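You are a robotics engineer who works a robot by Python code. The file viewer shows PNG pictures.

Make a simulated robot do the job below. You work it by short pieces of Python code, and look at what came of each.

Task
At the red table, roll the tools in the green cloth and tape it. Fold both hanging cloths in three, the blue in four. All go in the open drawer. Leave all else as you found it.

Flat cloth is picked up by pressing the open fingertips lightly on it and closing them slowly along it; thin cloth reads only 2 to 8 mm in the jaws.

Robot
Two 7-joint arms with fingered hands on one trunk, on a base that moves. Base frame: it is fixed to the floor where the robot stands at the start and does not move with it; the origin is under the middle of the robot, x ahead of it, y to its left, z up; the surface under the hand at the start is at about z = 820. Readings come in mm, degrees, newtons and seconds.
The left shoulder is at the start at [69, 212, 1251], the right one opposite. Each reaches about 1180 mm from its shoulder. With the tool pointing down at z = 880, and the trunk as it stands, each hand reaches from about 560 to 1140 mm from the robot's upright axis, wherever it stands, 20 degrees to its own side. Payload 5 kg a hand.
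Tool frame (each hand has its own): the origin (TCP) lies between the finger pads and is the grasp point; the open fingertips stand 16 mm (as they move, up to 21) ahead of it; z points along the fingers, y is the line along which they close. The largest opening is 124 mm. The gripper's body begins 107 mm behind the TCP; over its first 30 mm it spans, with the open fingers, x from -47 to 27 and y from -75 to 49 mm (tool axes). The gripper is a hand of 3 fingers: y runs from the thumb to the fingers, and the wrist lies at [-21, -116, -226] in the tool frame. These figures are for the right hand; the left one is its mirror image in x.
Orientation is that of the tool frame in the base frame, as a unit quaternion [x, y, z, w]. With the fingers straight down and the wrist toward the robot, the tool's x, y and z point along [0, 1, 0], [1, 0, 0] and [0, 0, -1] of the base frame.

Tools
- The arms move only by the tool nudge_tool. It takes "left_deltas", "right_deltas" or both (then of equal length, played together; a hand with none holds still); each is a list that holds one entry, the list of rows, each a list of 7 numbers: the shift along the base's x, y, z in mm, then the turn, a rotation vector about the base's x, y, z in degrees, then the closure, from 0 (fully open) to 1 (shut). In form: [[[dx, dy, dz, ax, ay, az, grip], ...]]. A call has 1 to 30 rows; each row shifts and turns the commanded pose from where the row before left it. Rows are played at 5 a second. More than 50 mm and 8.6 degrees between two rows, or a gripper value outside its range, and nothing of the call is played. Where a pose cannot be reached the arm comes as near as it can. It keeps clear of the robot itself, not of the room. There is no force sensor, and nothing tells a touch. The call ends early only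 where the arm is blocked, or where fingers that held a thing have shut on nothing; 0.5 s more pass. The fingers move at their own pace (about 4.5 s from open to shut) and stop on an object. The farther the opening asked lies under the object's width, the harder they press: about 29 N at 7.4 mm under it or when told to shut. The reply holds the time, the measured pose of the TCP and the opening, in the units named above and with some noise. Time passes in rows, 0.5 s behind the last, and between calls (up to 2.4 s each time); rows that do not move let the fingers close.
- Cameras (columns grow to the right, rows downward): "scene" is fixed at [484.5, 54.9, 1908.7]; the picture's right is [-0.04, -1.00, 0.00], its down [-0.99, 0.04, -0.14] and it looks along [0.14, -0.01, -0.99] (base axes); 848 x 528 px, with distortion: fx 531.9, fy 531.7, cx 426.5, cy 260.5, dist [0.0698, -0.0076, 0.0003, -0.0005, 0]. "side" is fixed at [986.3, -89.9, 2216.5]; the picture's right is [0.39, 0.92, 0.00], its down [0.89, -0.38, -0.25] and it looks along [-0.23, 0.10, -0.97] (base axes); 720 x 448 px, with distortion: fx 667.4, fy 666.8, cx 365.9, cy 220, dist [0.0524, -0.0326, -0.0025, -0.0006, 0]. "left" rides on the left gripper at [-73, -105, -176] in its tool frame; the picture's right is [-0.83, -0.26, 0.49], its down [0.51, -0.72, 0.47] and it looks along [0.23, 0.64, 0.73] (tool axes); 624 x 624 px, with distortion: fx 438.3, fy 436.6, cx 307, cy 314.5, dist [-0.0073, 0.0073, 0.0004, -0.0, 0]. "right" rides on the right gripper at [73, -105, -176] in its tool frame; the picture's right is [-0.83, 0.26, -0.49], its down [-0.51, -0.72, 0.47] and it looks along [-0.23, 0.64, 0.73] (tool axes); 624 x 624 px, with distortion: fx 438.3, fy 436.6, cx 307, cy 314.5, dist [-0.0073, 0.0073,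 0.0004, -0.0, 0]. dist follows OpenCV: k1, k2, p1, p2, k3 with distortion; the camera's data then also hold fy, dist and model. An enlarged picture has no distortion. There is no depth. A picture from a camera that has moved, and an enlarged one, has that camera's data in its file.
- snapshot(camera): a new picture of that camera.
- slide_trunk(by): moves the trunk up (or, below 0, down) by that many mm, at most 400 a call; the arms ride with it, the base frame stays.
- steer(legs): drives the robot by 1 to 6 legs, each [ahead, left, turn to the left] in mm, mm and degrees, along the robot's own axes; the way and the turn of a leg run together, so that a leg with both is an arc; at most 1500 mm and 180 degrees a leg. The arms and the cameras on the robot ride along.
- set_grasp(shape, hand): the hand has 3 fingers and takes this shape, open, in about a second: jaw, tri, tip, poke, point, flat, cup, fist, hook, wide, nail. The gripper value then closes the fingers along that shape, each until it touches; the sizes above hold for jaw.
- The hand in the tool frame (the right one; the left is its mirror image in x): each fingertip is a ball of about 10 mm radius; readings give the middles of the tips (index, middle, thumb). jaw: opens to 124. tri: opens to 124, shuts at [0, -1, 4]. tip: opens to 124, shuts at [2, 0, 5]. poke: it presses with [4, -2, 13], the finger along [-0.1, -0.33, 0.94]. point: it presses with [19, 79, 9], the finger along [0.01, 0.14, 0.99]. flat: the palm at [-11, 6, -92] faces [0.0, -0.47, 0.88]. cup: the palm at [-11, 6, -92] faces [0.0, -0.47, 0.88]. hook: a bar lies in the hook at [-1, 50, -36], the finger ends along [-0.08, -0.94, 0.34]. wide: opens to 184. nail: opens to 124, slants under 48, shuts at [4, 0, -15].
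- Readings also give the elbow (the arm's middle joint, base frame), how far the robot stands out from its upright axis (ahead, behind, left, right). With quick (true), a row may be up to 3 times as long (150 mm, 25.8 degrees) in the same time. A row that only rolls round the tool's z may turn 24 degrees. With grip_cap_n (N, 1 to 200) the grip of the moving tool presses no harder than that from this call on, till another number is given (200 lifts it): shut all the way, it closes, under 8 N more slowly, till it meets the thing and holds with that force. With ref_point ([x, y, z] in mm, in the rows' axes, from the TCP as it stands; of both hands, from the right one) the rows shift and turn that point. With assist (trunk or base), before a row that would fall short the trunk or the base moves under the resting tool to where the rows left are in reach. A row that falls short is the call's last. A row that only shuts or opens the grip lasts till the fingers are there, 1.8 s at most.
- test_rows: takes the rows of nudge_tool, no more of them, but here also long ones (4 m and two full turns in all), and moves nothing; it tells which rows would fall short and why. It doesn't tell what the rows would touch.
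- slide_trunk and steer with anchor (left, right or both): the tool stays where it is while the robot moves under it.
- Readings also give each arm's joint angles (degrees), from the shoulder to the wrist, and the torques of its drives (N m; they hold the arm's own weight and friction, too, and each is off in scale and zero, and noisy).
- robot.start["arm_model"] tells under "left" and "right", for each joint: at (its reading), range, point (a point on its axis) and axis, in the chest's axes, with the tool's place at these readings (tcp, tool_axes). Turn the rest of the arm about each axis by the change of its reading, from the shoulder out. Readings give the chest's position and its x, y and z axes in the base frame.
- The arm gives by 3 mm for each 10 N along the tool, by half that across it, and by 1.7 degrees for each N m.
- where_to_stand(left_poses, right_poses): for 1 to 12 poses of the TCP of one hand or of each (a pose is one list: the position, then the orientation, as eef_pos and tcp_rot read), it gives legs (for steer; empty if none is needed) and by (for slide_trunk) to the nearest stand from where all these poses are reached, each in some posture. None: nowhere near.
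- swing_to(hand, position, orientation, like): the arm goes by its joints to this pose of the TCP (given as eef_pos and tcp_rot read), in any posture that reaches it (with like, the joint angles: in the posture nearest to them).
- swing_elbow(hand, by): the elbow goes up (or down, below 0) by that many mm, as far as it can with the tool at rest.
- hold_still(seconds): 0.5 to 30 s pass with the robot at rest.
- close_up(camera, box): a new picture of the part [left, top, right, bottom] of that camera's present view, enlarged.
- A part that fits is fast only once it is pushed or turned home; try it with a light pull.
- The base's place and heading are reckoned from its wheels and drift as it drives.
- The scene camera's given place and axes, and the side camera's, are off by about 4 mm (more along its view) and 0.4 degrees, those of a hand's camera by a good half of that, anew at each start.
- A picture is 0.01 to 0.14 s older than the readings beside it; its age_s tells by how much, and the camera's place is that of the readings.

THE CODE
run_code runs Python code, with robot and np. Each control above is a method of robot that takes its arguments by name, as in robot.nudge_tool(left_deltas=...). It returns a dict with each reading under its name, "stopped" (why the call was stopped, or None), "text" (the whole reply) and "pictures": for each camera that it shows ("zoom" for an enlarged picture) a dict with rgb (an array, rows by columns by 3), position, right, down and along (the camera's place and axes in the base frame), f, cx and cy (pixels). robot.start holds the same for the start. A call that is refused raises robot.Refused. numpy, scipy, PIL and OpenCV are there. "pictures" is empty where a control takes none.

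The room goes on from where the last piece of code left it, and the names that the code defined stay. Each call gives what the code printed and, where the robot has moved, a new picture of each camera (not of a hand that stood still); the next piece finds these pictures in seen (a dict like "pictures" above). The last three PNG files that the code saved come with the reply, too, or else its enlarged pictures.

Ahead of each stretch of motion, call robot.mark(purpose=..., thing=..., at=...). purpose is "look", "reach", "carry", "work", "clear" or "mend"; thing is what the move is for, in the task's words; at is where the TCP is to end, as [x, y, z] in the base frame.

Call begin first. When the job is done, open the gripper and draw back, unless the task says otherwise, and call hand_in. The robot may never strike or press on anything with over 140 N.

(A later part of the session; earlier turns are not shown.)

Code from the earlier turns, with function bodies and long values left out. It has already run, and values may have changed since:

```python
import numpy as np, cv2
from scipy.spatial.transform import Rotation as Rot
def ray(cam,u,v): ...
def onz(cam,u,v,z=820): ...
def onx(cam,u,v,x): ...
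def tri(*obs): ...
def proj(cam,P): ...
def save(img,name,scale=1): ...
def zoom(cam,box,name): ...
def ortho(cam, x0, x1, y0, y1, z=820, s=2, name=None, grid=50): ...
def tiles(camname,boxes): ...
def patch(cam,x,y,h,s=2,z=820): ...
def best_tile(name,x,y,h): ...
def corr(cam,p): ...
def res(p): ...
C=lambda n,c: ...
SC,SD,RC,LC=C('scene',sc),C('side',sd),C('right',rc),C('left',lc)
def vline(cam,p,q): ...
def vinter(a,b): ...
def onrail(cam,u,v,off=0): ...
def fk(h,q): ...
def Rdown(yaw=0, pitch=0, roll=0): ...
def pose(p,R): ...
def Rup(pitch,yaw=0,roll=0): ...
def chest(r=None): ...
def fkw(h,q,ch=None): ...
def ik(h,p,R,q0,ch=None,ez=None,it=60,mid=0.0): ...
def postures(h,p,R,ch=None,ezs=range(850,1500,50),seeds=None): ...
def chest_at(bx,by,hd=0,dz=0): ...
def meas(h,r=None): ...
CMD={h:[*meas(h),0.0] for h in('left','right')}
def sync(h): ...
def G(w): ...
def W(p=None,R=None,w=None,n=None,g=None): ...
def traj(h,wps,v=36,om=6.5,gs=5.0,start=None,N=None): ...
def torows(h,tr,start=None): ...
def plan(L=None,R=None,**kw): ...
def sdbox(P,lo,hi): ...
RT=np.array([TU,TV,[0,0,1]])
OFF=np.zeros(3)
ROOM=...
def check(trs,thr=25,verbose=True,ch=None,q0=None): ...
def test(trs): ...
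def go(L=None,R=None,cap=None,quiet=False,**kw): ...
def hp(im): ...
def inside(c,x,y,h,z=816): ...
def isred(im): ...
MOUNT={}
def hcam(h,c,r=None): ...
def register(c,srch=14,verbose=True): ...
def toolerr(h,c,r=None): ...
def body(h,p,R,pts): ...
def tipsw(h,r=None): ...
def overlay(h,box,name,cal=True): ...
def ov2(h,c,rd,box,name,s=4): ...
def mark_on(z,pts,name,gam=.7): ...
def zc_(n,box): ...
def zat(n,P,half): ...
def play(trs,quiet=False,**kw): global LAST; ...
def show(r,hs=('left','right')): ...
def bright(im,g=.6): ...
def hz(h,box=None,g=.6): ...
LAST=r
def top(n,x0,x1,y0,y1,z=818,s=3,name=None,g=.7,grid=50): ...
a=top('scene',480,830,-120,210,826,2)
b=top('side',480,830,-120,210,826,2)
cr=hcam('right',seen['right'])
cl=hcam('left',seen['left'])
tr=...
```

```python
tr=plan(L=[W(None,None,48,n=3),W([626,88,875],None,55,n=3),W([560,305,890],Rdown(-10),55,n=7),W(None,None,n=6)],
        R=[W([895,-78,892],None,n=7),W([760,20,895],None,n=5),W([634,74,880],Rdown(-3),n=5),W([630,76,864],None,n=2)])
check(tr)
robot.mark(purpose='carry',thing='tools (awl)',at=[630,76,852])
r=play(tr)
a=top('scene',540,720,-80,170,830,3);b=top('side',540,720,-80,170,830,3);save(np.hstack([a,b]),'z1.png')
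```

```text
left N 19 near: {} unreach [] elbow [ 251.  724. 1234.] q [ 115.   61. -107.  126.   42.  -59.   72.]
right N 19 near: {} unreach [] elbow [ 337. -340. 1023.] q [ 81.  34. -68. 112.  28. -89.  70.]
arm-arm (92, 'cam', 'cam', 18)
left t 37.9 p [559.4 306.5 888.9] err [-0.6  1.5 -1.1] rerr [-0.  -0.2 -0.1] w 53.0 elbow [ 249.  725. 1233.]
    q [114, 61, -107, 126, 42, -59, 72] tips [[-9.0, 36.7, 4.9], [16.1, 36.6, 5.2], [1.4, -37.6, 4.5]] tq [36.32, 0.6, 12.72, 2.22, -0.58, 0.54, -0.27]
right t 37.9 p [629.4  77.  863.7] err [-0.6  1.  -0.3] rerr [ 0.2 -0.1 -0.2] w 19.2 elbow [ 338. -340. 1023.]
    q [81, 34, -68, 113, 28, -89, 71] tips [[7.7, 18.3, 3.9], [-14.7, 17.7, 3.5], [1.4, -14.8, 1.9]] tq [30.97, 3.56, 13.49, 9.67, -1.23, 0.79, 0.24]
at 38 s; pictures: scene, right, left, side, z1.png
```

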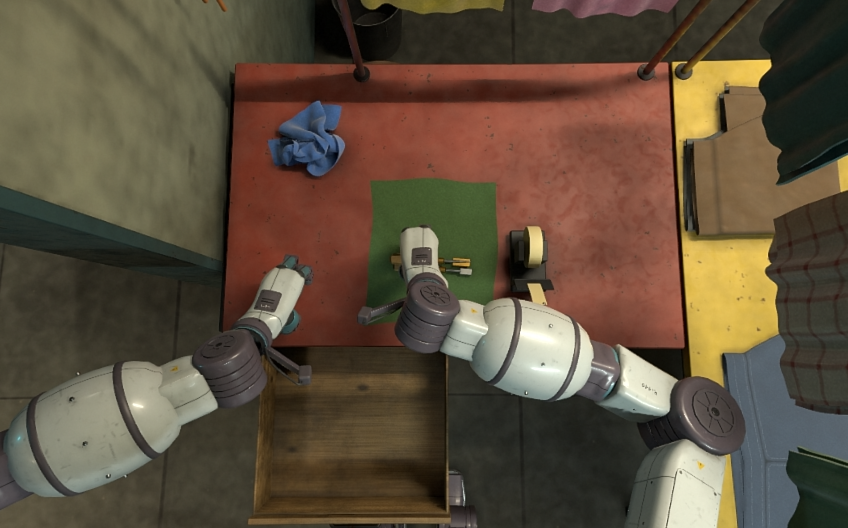

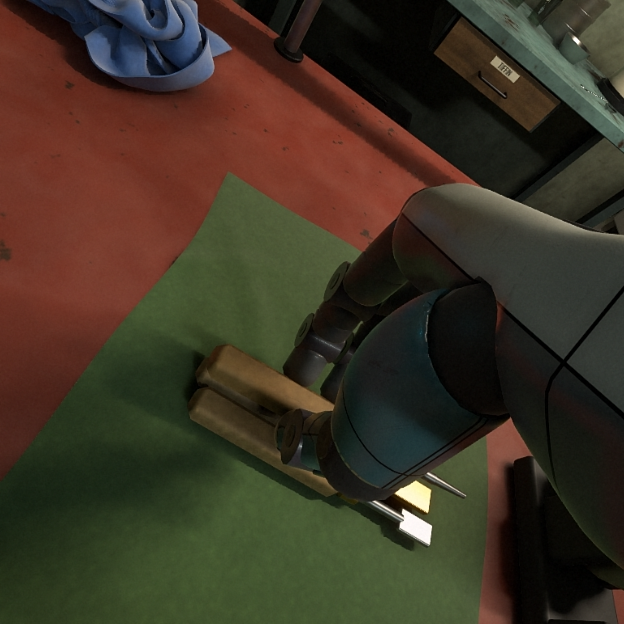

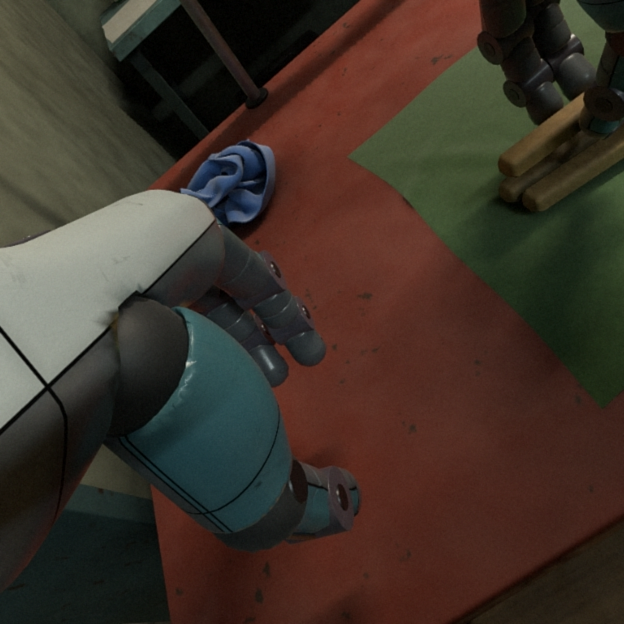

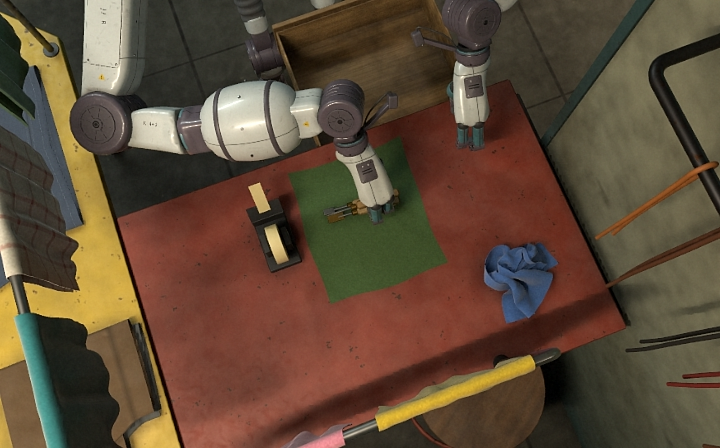

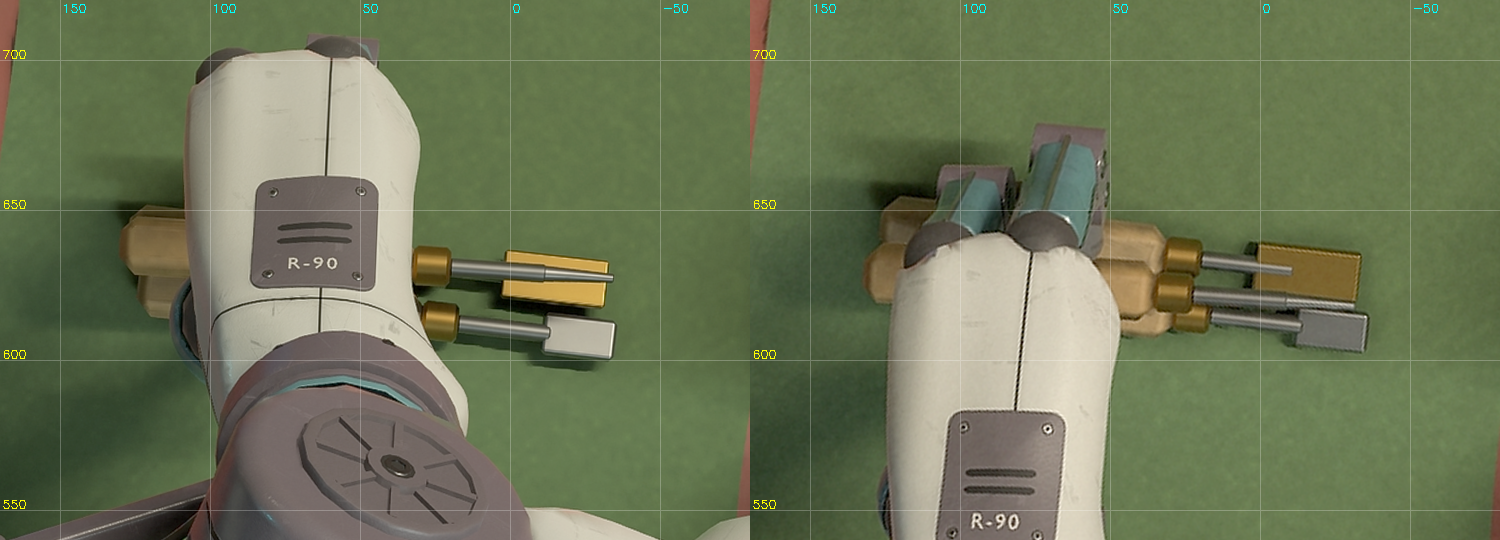

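```python
r=go(R=[W([627.5,74,856],Rdown(-5),n=2),W([627.5,74,850],None,n=2)])
a,ia=hz('left',[450,60,624,234]);b,ib=hz('right',[170,320,470,620]);save(np.hstack([ia,ib]),'z1.png')
```

```text
right t 38.9 p [626.5  75.4 850.6] err [-1.   1.4  0.6] rerr [ 0.2 -0.1  0.1] w 19.2 elbow [ 333. -339. 1015.]
    q [80, 34, -69, 112, 26, -89, 73] tips [[7.7, 18.3, 3.9], [-14.7, 17.7, 3.5], [1.4, -14.8, 1.9]] tq [30.08, 4.69, 12.76, 10.37, -1.1, 0.7, 0.1]
at 39 s; pictures: scene, right, side, z1.png
```

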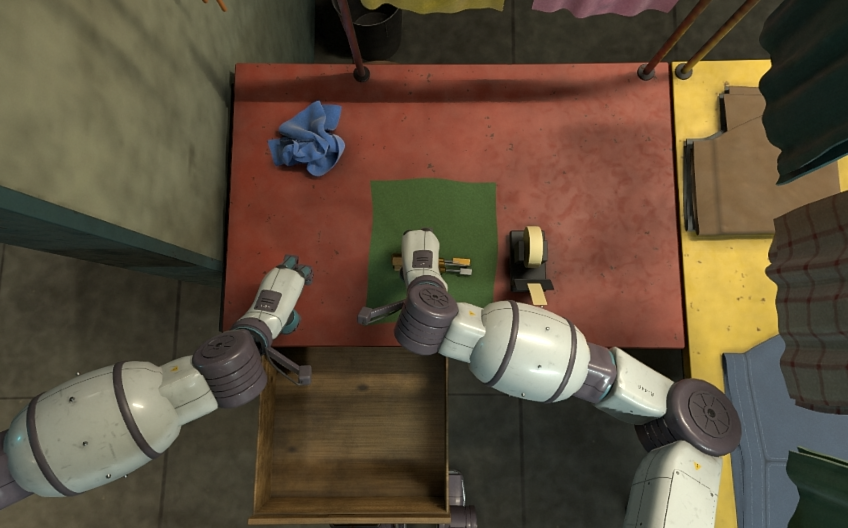

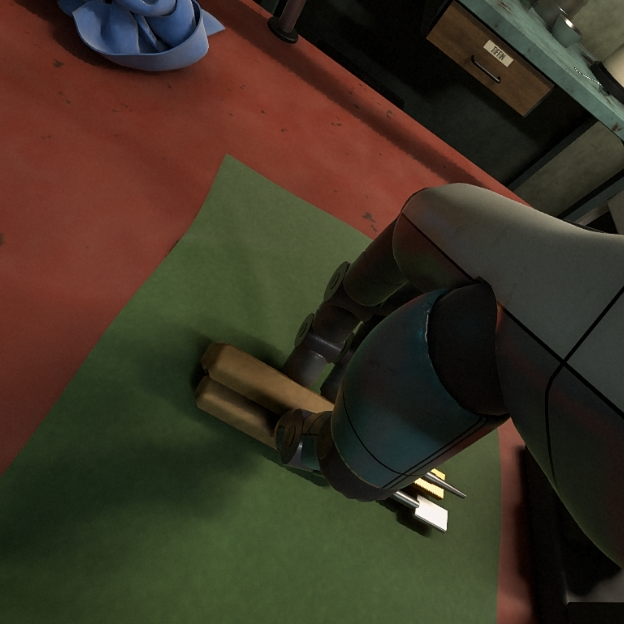

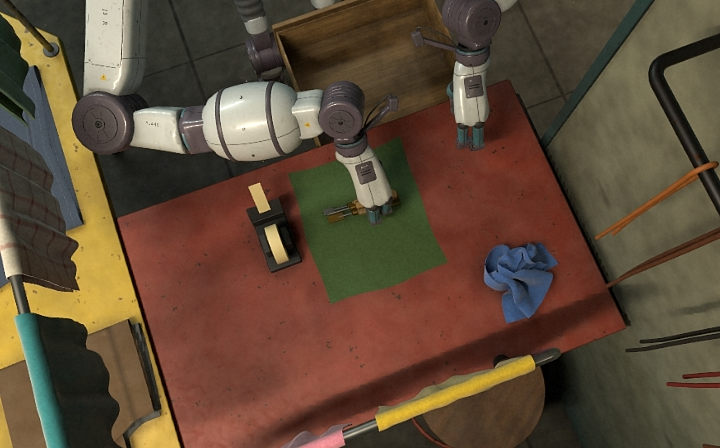

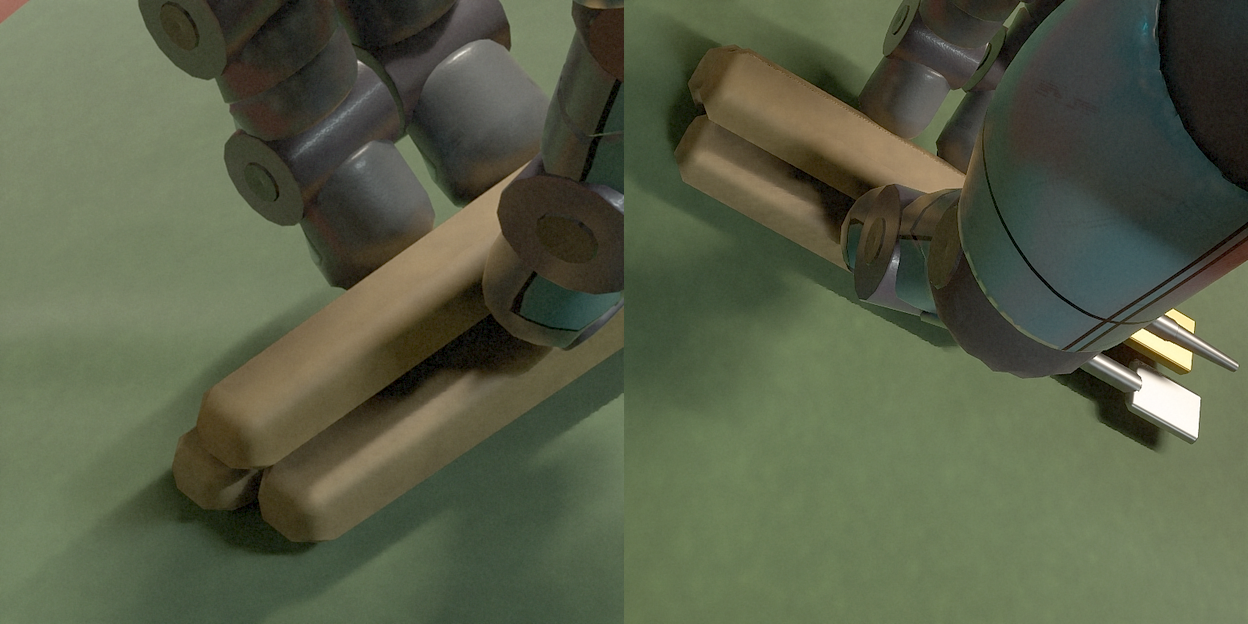

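```python
def Rh(h,pitch=0,yaw=0,splay=6,lean=0):
    s=1 if h=='right' else -1
    R0=np.array([[0,1,0],[1,0,0],[0,0,-1.]]).T
    E=lambda a,d:Rot.from_euler(a,d,degrees=True).as_matrix()
    return E('z',yaw)@E('y',-pitch)@E('z',s*splay)@E('x',s*lean)@R0
toolerr('left',seen['left']) if 'left' in seen else None
tr=plan(R=[W(None,None,19,n=1),W(None,None,34,n=4),W([622,70,882],None,n=3),W([545,-30,880],Rh('right',2.5,-3),n=5),W([526,-45,850],None,n=3)],
        L=[W(None,None,n=7),W([540,190,875],Rh('left',2.5,-3),36,n=6),W([535,160,850],None,34,n=3)])
check(tr)
```

```text
matches 20 inl 18 cam corr [ 4.04 -6.71  3.45  0.06 -0.03 -0.61]
left true-told at TCP [ 4.7 -7.8  3.6]
left N 16 near: {} unreach [] elbow [ 357.  624. 1186.] q [ 108.   43. -106.  127.   30.  -72.   89.]
right N 16 near: {'sidecloth': (-64, 'fore', 13)} unreach [] elbow [ 218. -475. 1054.] q [ 73.  55. -67. 131.  26. -79.  69.]
arm-arm (42, 'cam', 'cam', 15)
at 39 s; pictures: none, as the robot has not moved
```

```python
def clearance(h,p,R,pts):
    S,nm=body(h,p,R,pts);Pt=(S[:,:3]-OFF)@RT.T;o={}
    for k,(lo,hi) in ROOM.items():
        d=sdbox(Pt,lo,hi)-S[:,3]
        if d.min()<45:o[k]=int(d.min())
    return o
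def survey(h,p,R,b,ezs=range(850,1400,100),seed=[80,35,-60,110,30,-80,60],dz=0):
    ch=chest_at(*b,dz=dz);out=[]
    for ez in ezs:
        q,ep,er,pts=ik(h,np.array(p,float),R,seed,ch,ez)
        if ep<1 and er<.5 and abs(pts[3,2]-ez)<5:out.append((pts[3].round().astype(int).tolist(),int(q[5]),clearance(h,np.array(p,float),R,pts)))
    return out
for b in[(-80,110),(-200,130),(-220,190)]:
    for p,R in(([526,-45,835],Rh('right',2.5,-3)),([650,-45,850],Rh('right',-45,-3)),([540,-146,930],Rh('right',30,-3,0))):
        print(b,p,survey('right',p,R,b))
```

```text
(-80, 110) [526, -45, 835] [([112, -337, 850], -90, {'ytable': 42, 'disp': 37}), ([167, -433, 950], -84, {'sidecloth': 31, 'disp': 37}), ([218, -475, 1050], -77, {'sidecloth': -56, 'disp': 37}), ([267, -483, 1150], -71, {'sidecloth': -83, 'disp': 37}), ([313, -460, 1250], -64, {'sidecloth': -73, 'disp': 37}), ([356, -400, 1350], -57, {'sidecloth': 1, 'disp': 37})]
(-80, 110) [650, -45, 850] [([363, -332, 1050], -100, {'table': 36, 'disp': 37}), ([386, -358, 1150], -86, {'table': 36, 'sidecloth': 31, 'disp': 37}), ([408, -343, 1250], -71, {'table': 36, 'disp': 37}), ([428, -279, 1350], -55, {'table': 36, 'disp': 37})]
(-80, 110) [540, -146, 930] [([2, -365, 850], -67, {'ytable': 10, 'postY2': 22, 'tape': 44}), ([39, -473, 950], -67, {'sidecloth': 23, 'postY2': -50, 'tape': 44}), ([86, -528, 1050], -68, {'sidecloth': -46, 'postY2': -17, 'tape': 44}), ([137, -548, 1150], -69, {'sidecloth': -76, 'postY2': 21, 'tape': 44}), ([194, -538, 1250], -71, {'sidecloth': -66, 'tape': 44})]
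(-200, 130) [526, -45, 835] [([61, -267, 850], -86, {'disp': 37}), ([100, -379, 950], -78, {'postY2': 40, 'disp': 37}), ([138, -428, 1050], -70, {'sidecloth': -45, 'disp': 37}), ([175, -441, 1150], -62, {'sidecloth': -59, 'disp': 37}), ([212, -422, 1250], -54, {'sidecloth': -39, 'disp': 37}), ([248, -365, 1350], -44, {'sidecloth': 28, 'disp': 37})]
(-200, 130) [650, -45, 850] [([298, -181, 1050], -105, {'table': 36, 'disp': 37}), ([316, -235, 1150], -88, {'table': 36, 'disp': 37}), ([335, -211, 1250], -72, {'table': 36, 'disp': 37})]
(-200, 130) [540, -146, 930] [([-22, -324, 850], -63, {'tape': 44}), ([1, -433, 950], -61, {'postY2': -45, 'tape': 44}), ([33, -487, 1050], -60, {'sidecloth': -28, 'postY2': -51, 'tape': 44}), ([70, -508, 1150], -60, {'sidecloth': -47, 'postY2': -29, 'tape': 44}), ([112, -498, 1250], -59, {'sidecloth': -62, 'postY2': -6, 'tape': 44}), ([157, -457, 1345], -60, {'sidecloth': -30, 'tape': 44})]
(-220, 190) [526, -45, 835] [([35, -212, 850], -84, {'disp': 37}), ([60, -333, 950], -75, {'disp': 37}), ([91, -387, 1050], -66, {'sidecloth': -8, 'postY2': 28, 'disp': 37}), ([125, -404, 1150], -57, {'sidecloth': -25, 'disp': 37}), ([162, -389, 1250], -48, {'sidecloth': -8, 'disp': 37}), ([202, -336, 1350], -38, {'disp': 37})]
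(-220, 190) [650, -45, 850] [([287, -65, 1050], -107, {'table': 36, 'disp': 37}), ([298, -171, 1150], -89, {'table': 36, 'disp': 37}), ([319, -138, 1250], -72, {'table': 36, 'disp': 37})]
(-220, 190) [540, -146, 930] [([-44, -265, 850], -60, {'tape': 44}), ([-38, -379, 950], -55, {'postY2': 18, 'tape': 44}), ([-16, -437, 1050], -53, {'sidecloth': 17, 'postY2': -41, 'tape': 44}), ([16, -462, 1150], -51, {'sidecloth': -8, 'postY2': -73, 'tape': 44}), ([57, -456, 1250], -51, {'sidecloth': -39, 'postY2': -34, 'tape': 44})]
at 39 s; pictures: none, as the robot has not moved
```

```python
def qswing(h,dz):
    q,_,_,pts=ik(h,CMD[h][0],CMD[h][1],LAST[h+'_joint angles'],None,LAST[h+'_elbow'][2]+dz);return q
def chain(trs,L=None,R=None,**kw):
    global CMD
    old={h:list(v) for h,v in CMD.items()}
    for h,t in trs.items():CMD[h]=list(t[-1])
    t2=plan(L,R,**kw);N=len(next(iter(t2.values())));N0=len(next(iter(trs.values())));out={}
    for h in set(trs)|set(t2):out[h]=(trs.get(h) or [tuple(old[h])]*N0)+(t2.get(h) or [tuple(CMD[h])]*N)
    CMD=old;return out
full=chain(tr,R=[W([526,-45,834]),W([560,-47,875],Rh('right',-15,-3)),W([620,-50,885],Rh('right',-35,-3)),W([660,-52,850],Rh('right',-45,-3))],L=[W([535,160,834]),W([570,158,875],Rh('left',-15,-3)),W([630,155,885],Rh('left',-35,-3)),W([670,153,850],Rh('left',-45,-3))])
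for dz in(-100,-130,-160):
    print(dz);check(tr,q0={'right':qswing('right',dz)},thr=40);check(full,q0={'right':qswing('right',dz)},thr=35)
```

```text
-100
left N 16 near: {} unreach [] elbow [ 357.  624. 1186.] q [ 108.   43. -106.  127.   30.  -72.   89.]
right N 16 near: {'disp': (39, 'fing', 15)} unreach [] elbow [ 166. -424.  942.] q [ 51.  45. -42. 131.  22. -86.  52.]
arm-arm (42, 'cam', 'cam', 15)
left N 26 near: {} unreach [] elbow [ 440.  479. 1198.] q [ 110.   23. -101.   71.   98.  -79.   39.]
right N 26 near: {'tape': (33, 'fore', 25)} unreach [] elbow [ 353. -288.  998.] q [  78.   26.  -43.   77.   57. -110.   32.]
arm-arm (42, 'cam', 'cam', 25)
-130
left N 16 near: {} unreach [] elbow [ 357.  624. 1186.] q [ 108.   43. -106.  127.   30.  -72.   89.]
right N 16 near: {'ytable': (20, 'fore', 15), 'disp': (39, 'fing', 15)} unreach [] elbow [ 145. -390.  900.] q [ 46.  39. -33. 131.  19. -89.  45.]
arm-arm (42, 'cam', 'cam', 15)
left N 26 near: {} unreach [] elbow [ 440.  479. 1198.] q [ 110.   23. -101.   71.   98.  -79.   39.]
right N 26 near: {'ytable': (17, 'fore', 17), 'tape': (22, 'fore', 25)} unreach [] elbow [ 347. -264.  974.] q [  75.   22.  -35.   77.   50. -114.   29.]
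arm-arm (42, 'cam', 'cam', 25)
-160
left N 16 near: {} unreach [] elbow [ 357.  624. 1186.] q [ 108.   43. -106.  127.   30.  -72.   89.]
right N 16 near: {'disp': (39, 'fing', 15)} unreach [] elbow [ 121. -339.  855.] q [ 40.  32. -25. 131.  15. -92.  36.]
arm-arm (42, 'cam', 'cam', 15)
left N 26 near: {} unreach [] elbow [ 440.  479. 1198.] q [ 110.   23. -101.   71.   98.  -79.   39.]
right N 26 near: {'tape': (20, 'fore', 25)} unreach [] elbow [ 346. -257.  969.] q [  74.   21.  -34.   77.   48. -114.   28.]
arm-arm (42, 'cam', 'cam', 25)
at 39 s; pictures: none, as the robot has not moved
```

```python
robot.mark(purpose='reach',thing='green cloth (near edge)',at=[526,-45,835])
r=robot.swing_elbow(hand='right',by=-105);LAST=r;show(r,['right'])
check(tr)
r=play(tr)
a=top('scene',440,720,-120,220,818,2);b=top('side',440,720,-120,220,818,2);save(np.hstack([a,b]),'z1.png')
```

```text
right t 40.4 p [626.4  75.4 850.3] err [-1.1  1.4  0.3] rerr [ 0.2 -0.   0.1] w 19.5 elbow [ 279. -277.  910.]
    q [63, 25, -48, 112, 15, -96, 55] tips [[7.7, 18.3, 3.9], [-14.7, 17.7, 3.5], [1.4, -14.8, 1.9]] tq [28.31, 3.5, 10.01, 12.66, -1.11, 0.67, 0.02]
left N 16 near: {} unreach [] elbow [ 357.  624. 1186.] q [ 108.   43. -106.  127.   30.  -72.   89.]
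right N 16 near: {} unreach [] elbow [ 163. -420.  937.] q [ 51.  44. -40. 131.  21. -87.  51.]
arm-arm (42, 'cam', 'cam', 15)
left t 44.7 p [535.  161.3 849.3] err [ 0.   1.3 -0.7] rerr [ 0.2 -0.  -0.2] w 31.7 elbow [ 356.  624. 1186.]
    q [108, 43, -106, 127, 30, -72, 89] tips [[-8.7, 26.3, 5.5], [16.3, 27.1, 4.6], [1.0, -26.9, 4.5]] tq [41.0, 0.87, 12.05, 3.81, -0.8, 0.21, -0.35]
right t 44.7 p [524.6 -44.1 849.3] err [-1.4  0.9 -0.7] rerr [-0.  -0.2 -0.2] w 33.0 elbow [ 160. -418.  935.]
    q [50, 44, -40, 131, 21, -87, 51] tips [[9.0, 25.9, 5.0], [-15.8, 27.9, 4.7], [0.2, -27.0, 4.0]] tq [19.93, 16.09, 10.68, 12.81, -1.0, 1.1, 0.14]
at 45 s; pictures: scene, right, left, side, z1.png
```

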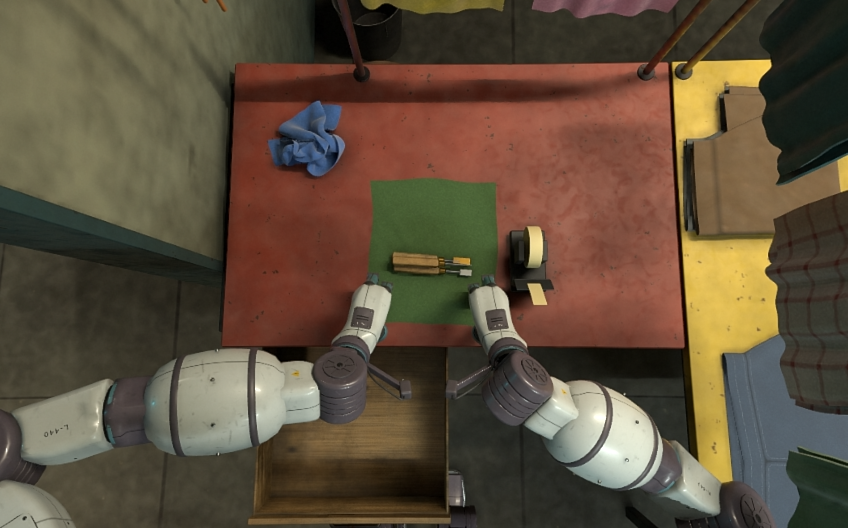

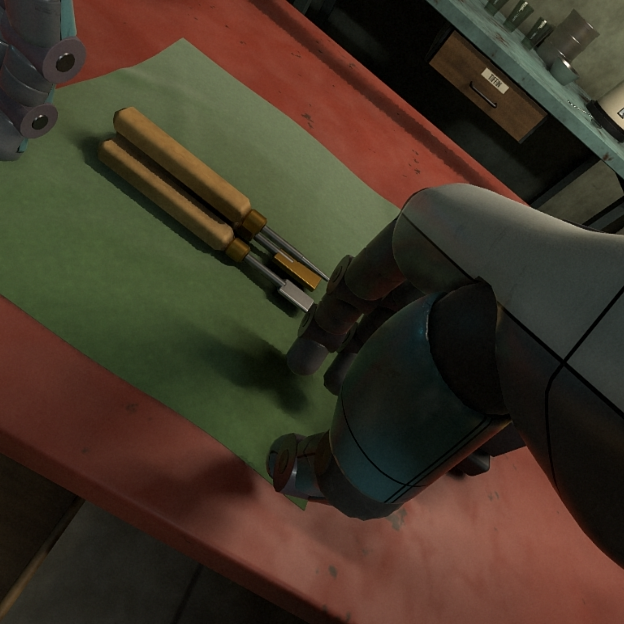

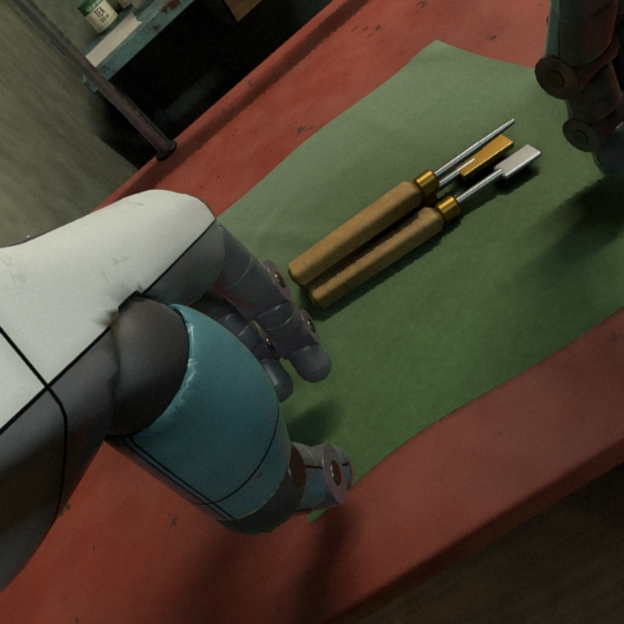

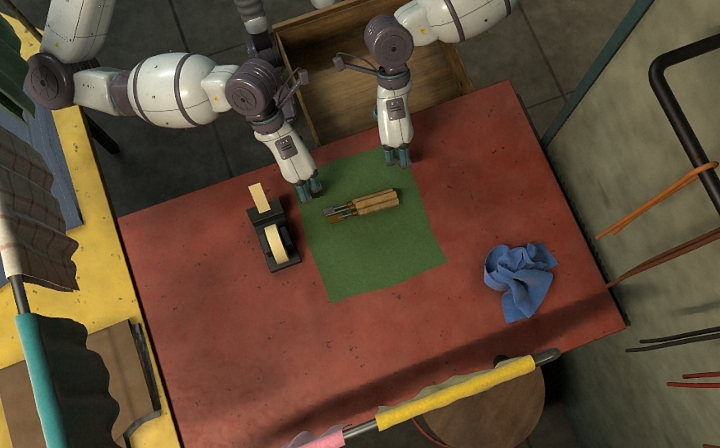

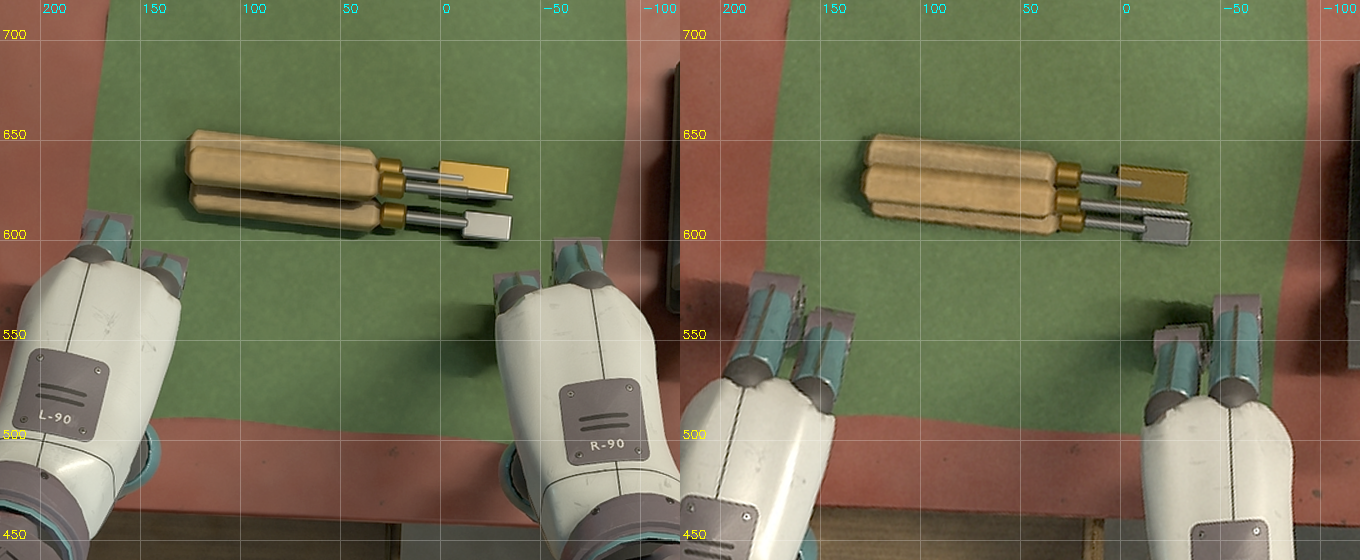

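```python
MOUNT['left']=(np.array([-1.0,3.0,-2.0]),np.array([-0.25,0.1,-0.05]))
cr=hcam('right',seen['right']);cl=hcam('left',seen['left'])
print('R hem',[onz(cr,*uv,819).round(1) for uv in[(305,509),(262,478),(200,428),(100,368)]],'thumb',tipsw('right')[2].round(1))
print('L hem',[onz(cl,*uv,817).round(1) for uv in[(309,523),(358,481),(430,424),(520,371)]],'thumb',tipsw('left')[2].round(1))
toolerr('left',seen['left']);toolerr('right',seen['right'])
a=mark_on(zc_('left',[240,320,440,520]),[(t,9.5) for t in tipsw('left')],None);b=mark_on(zc_('right',[200,320,400,520]),[(t,9.5) for t in tipsw('right')],None)
save(np.hstack([a,b]),'z1.png')
```

```text
R hem [array([492. , -73.5, 819. ]), array([495.1, -46.6, 819. ]), array([501.7,  -8.1, 819. ]), array([503.1,  45.8, 819. ])] thumb [497.8 -45.2 844. ]
L hem [array([503.6, 194.8, 817. ]), array([506.6, 162.5, 817. ]), array([508.9, 117.6, 817. ]), array([504.5,  69.8, 817. ])] thumb [508.8 166.6 843.6]
matches 8 inl 8 cam corr [ 0.34 -6.85  2.09 -0.07 -0.13 -0.39]
left true-told at TCP [ 1.1 -7.9  2.3]
matches 12 inl 11 cam corr [-1.58 -0.8  -0.49  0.21  0.06 -0.13]
right true-told at TCP [-1.9 -0.4 -0.9]
at 45 s; pictures: z1.png
```

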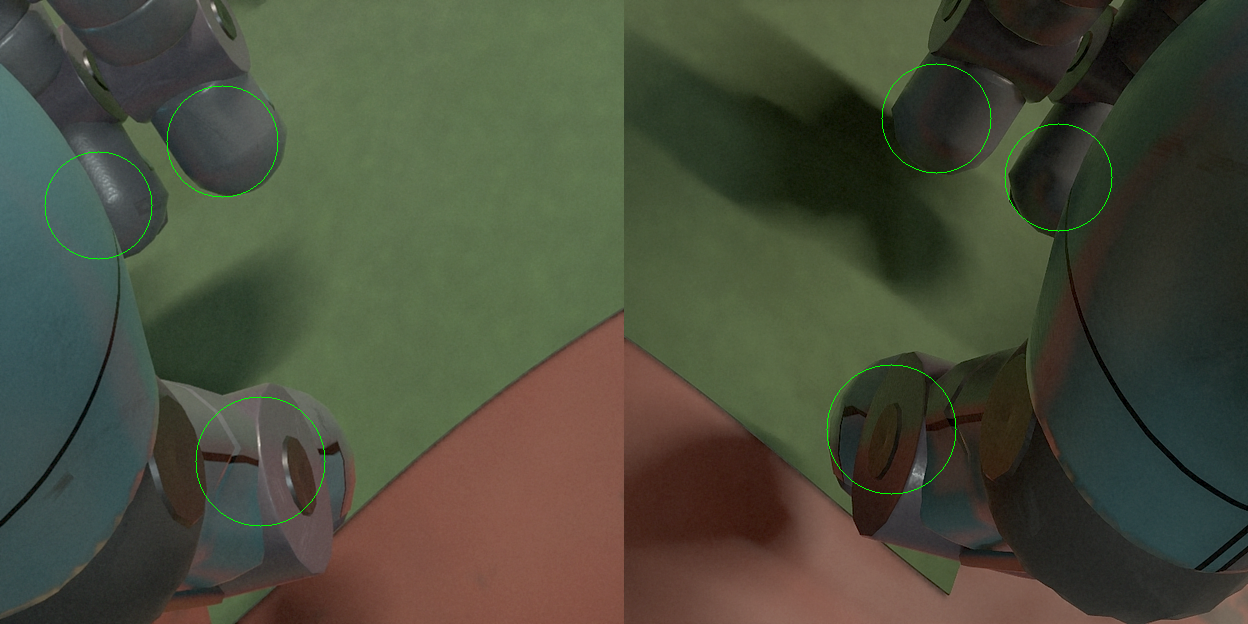

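```python
MOUNT['left']=(np.array([1.1,3.6,-3.2]),np.array([-0.25,0.1,-0.05]))
r=go(R=[W([530,-46,838],None,n=2),W([530,-46,832.5],None,n=2)],L=[W([539,158,836],None,n=2),W([539,158,830.5],None,n=2)],cap=200)
a,ia=hz('left',[240,320,440,520]);b,ib=hz('right',[200,320,400,520]);save(np.hstack([ia,ib]),'z1.png')
```

```text
left t 46.0 p [538.2 159.9 831. ] err [-0.8  1.9  0.5] rerr [ 0.1  0.1 -0.3] w 33.3 elbow [ 357.  620. 1174.]
    q [106, 43, -107, 125, 29, -71, 89] tips [[-9.3, 26.4, 5.2], [16.3, 27.1, 4.6], [0.8, -26.7, 4.0]] tq [40.57, 1.75, 11.61, 4.31, -0.33, 0.34, -0.4]
right t 46.0 p [528.6 -44.5 835. ] err [-1.4  1.5  2.5] rerr [-0.   0.1 -0.2] w 32.0 elbow [ 157. -416.  931.]
    q [49, 44, -41, 129, 20, -85, 51] tips [[9.0, 25.9, 5.0], [-15.8, 27.9, 4.7], [0.1, -27.0, 4.3]] tq [17.96, 15.18, 8.16, 9.94, -0.33, 0.46, 0.05]
at 46 s; pictures: scene, right, left, side, z1.png
```

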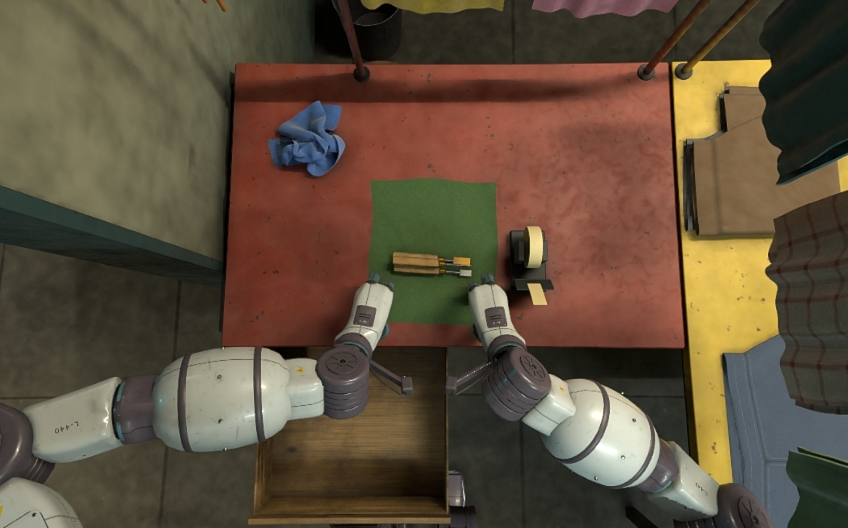

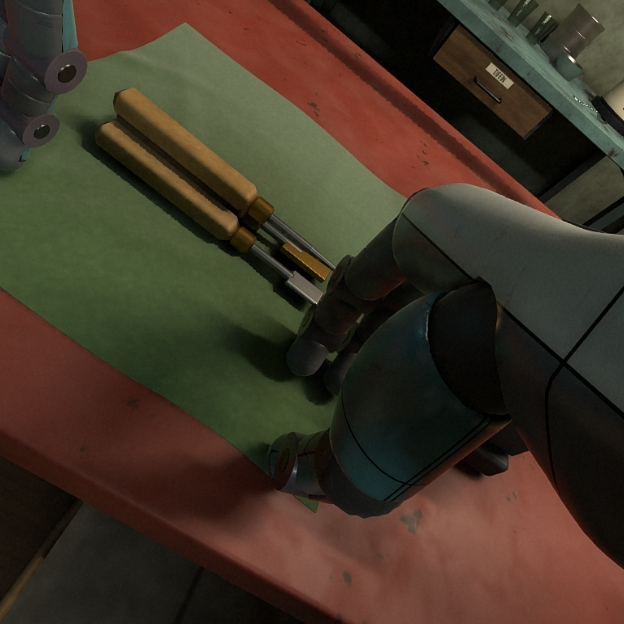

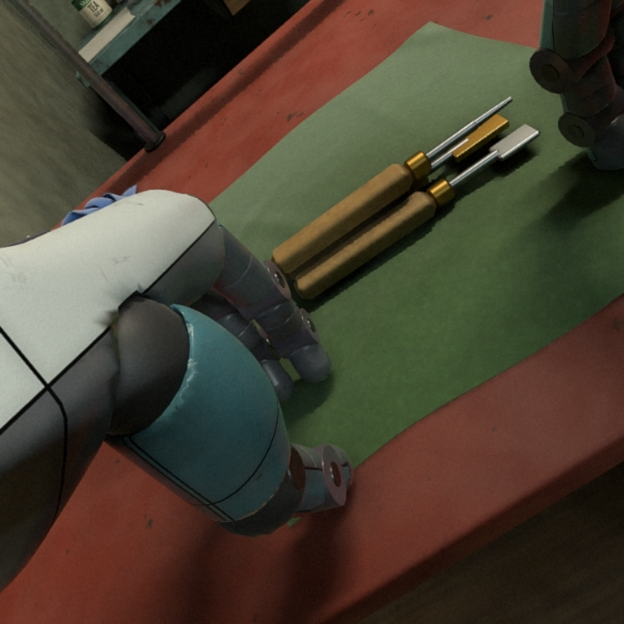

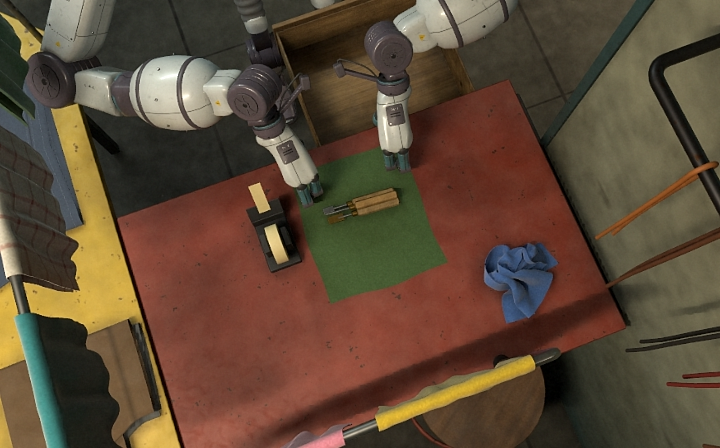

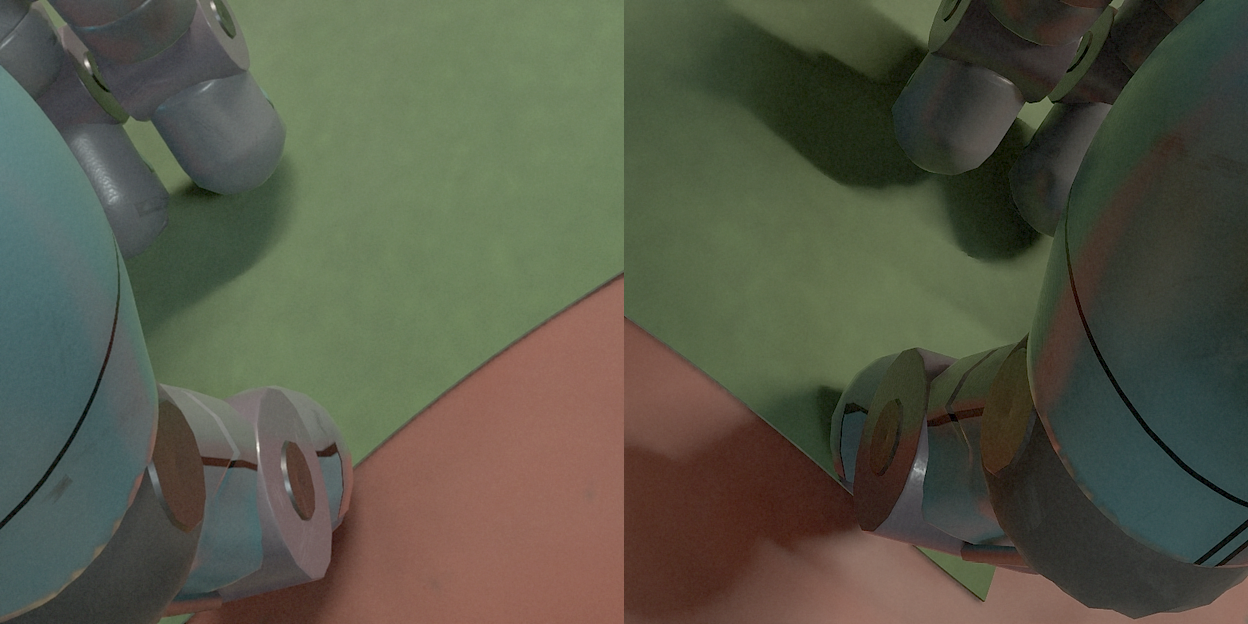

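```python
a,ia=hz('left',[504,90,624,210],.5);b,ib=hz('right',[0,90,120,210],.5);save(np.hstack([ia,ib]),'z1.png')
def force(h,r,r0):
    # rough outside force at the TCP from the change of the torques
    p,R,pts,ax=fkw(h,r[h+'_joint angles'],chest(r));J=np.cross(ax,p-pts)/1000
    d=np.array(r[h+'_joint torques'])-np.array(r0[h+'_joint torques']);w=np.array([.3,.3,.4,.4,1,1,1])
    return -np.linalg.lstsq(J*w[:,None],d*w,rcond=None)[0].round(1)
```

```text
at 46 s; pictures: z1.png
```

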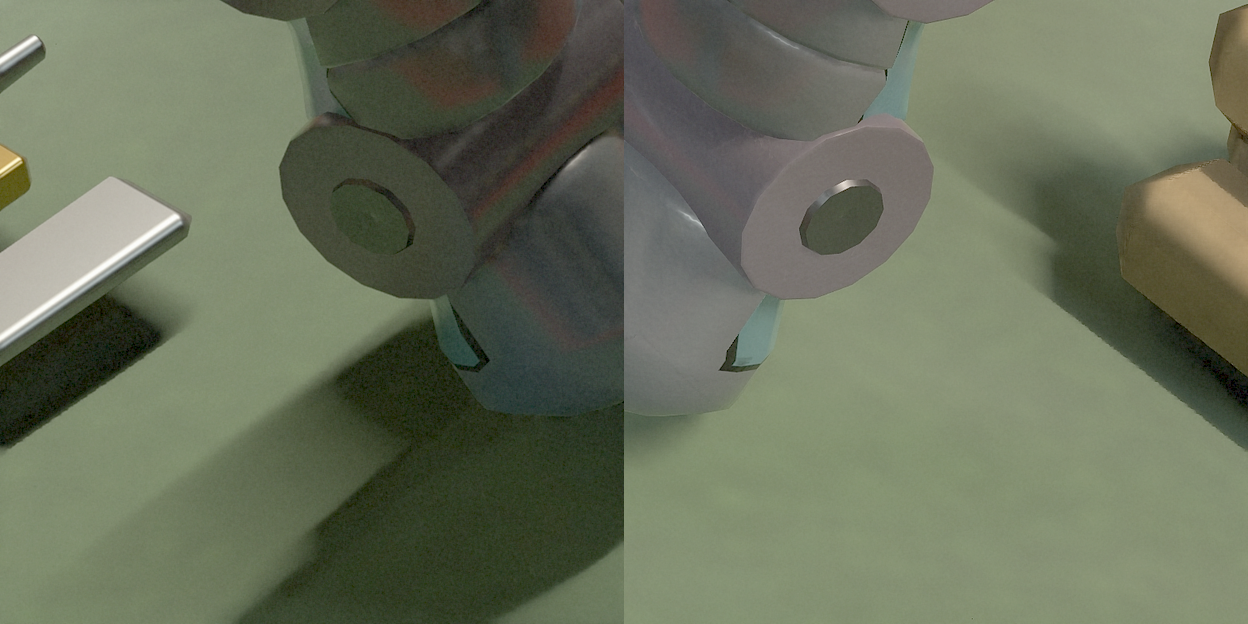

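```python
r=go(R=[W([530,-46,832.5],Rh('right',0,-3),n=1),W(None,None,0,n=12),W(None,None,n=2)],L=[W([540,158,829],Rh('left',0,-3),n=1),W(None,None,0,n=12),W(None,None,n=2)])
a,ia=hz('left',[240,320,440,520]);b,ib=hz('right',[200,320,400,520]);save(np.hstack([ia,ib]),'z1.png')
```

```text
left t 50.2 p [539.4 159.4 828.8] err [-0.6  1.4 -0.2] rerr [-0.  -0.2 -0.3] w 2.1 elbow [ 359.  619. 1177.]
    q [106, 42, -106, 124, 32, -70, 88] tips [[-8.1, 10.3, 4.4], [15.7, 4.4, 1.0], [0.9, -0.5, 0.3]] tq [41.46, 2.02, 11.75, 4.21, -0.47, 0.05, -0.4]
right t 50.2 p [528.7 -44.8 832.7] err [-1.3  1.2  0.2] rerr [ 0.  -0.2 -0.2] w 0.5 elbow [ 162. -414.  931.]
    q [50, 44, -40, 128, 22, -86, 50] tips [[8.8, 7.9, 3.8], [-16.2, 4.2, 1.7], [-0.9, -1.0, 0.3]] tq [20.69, 15.25, 10.33, 11.41, -0.75, 0.56, 0.17]
at 50 s; pictures: scene, right, left, side, z1.png
```

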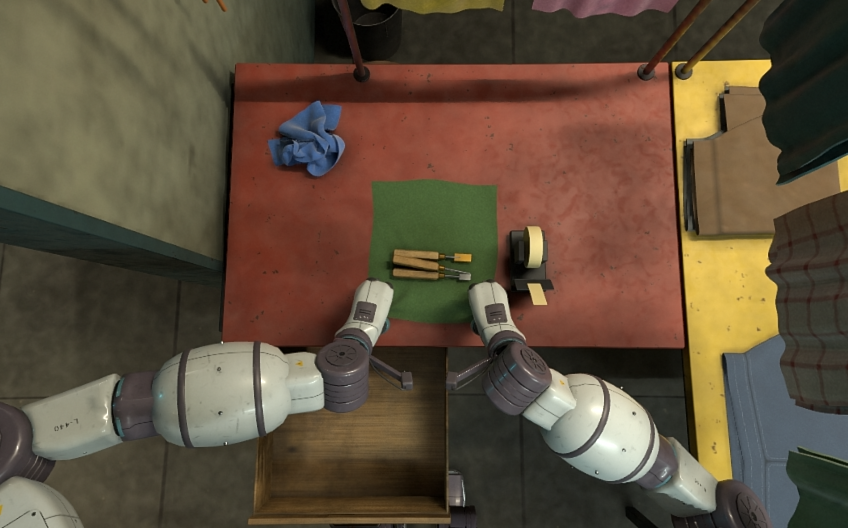

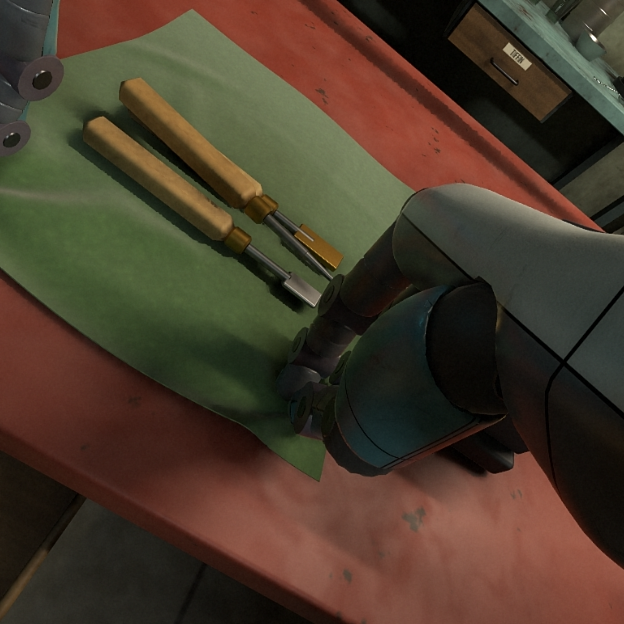

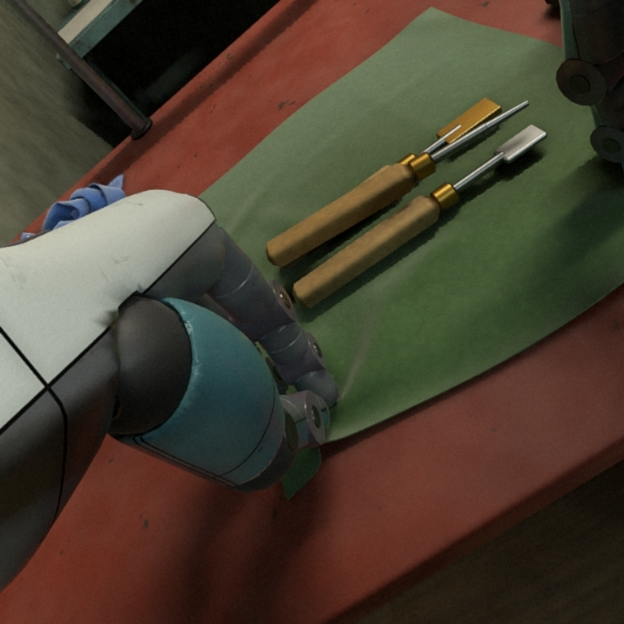

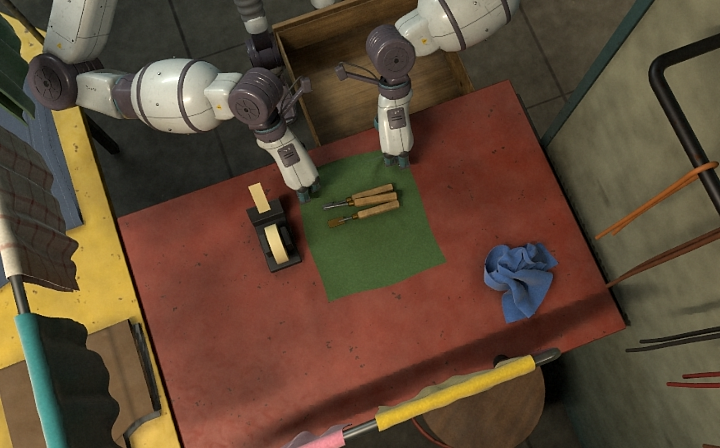

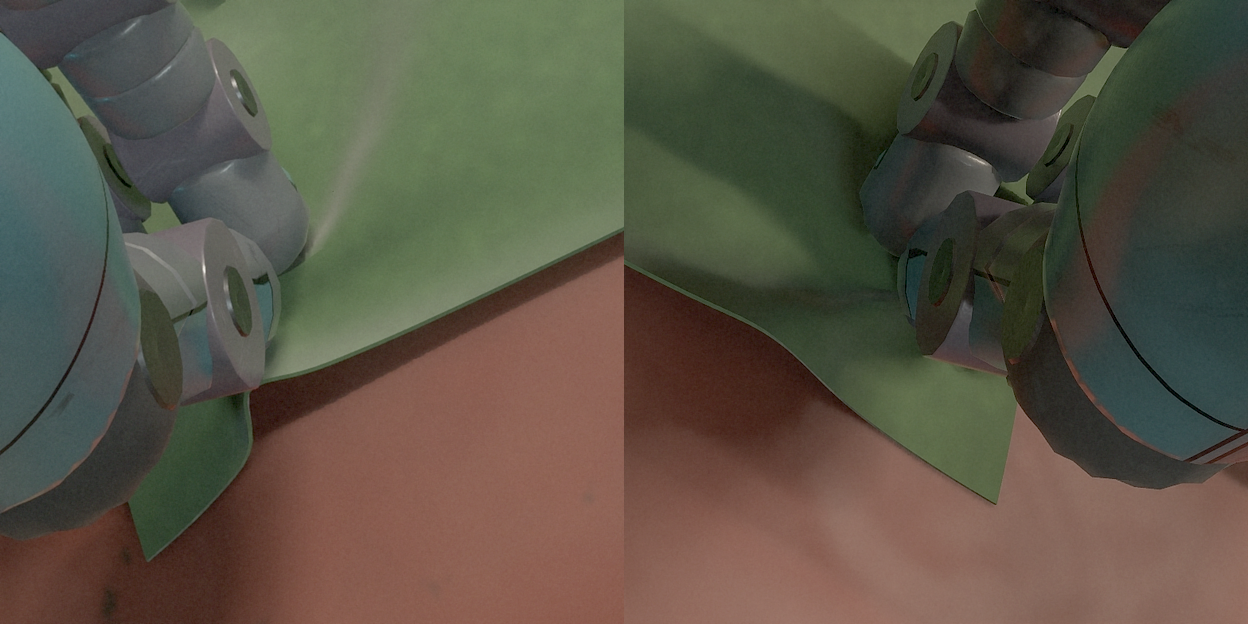

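```python
a=top('scene',440,830,-120,220,818,2);b=top('side',440,830,-120,220,818,2);save(np.hstack([a,b]),'z1.png')
a,ia=hz('left',[260,350,380,470],.5);b,ib=hz('right',[250,340,370,460],.5);save(np.hstack([ia,ib]),'z2.png')
a,ia=hz('left',[250,60,624,434],.6);b,ib=hz('right',[0,50,374,424],.6);save(np.hstack([ia,ib]),'z3.png')
```

```text
at 50 s; pictures: z1.png, z2.png, z3.png
```

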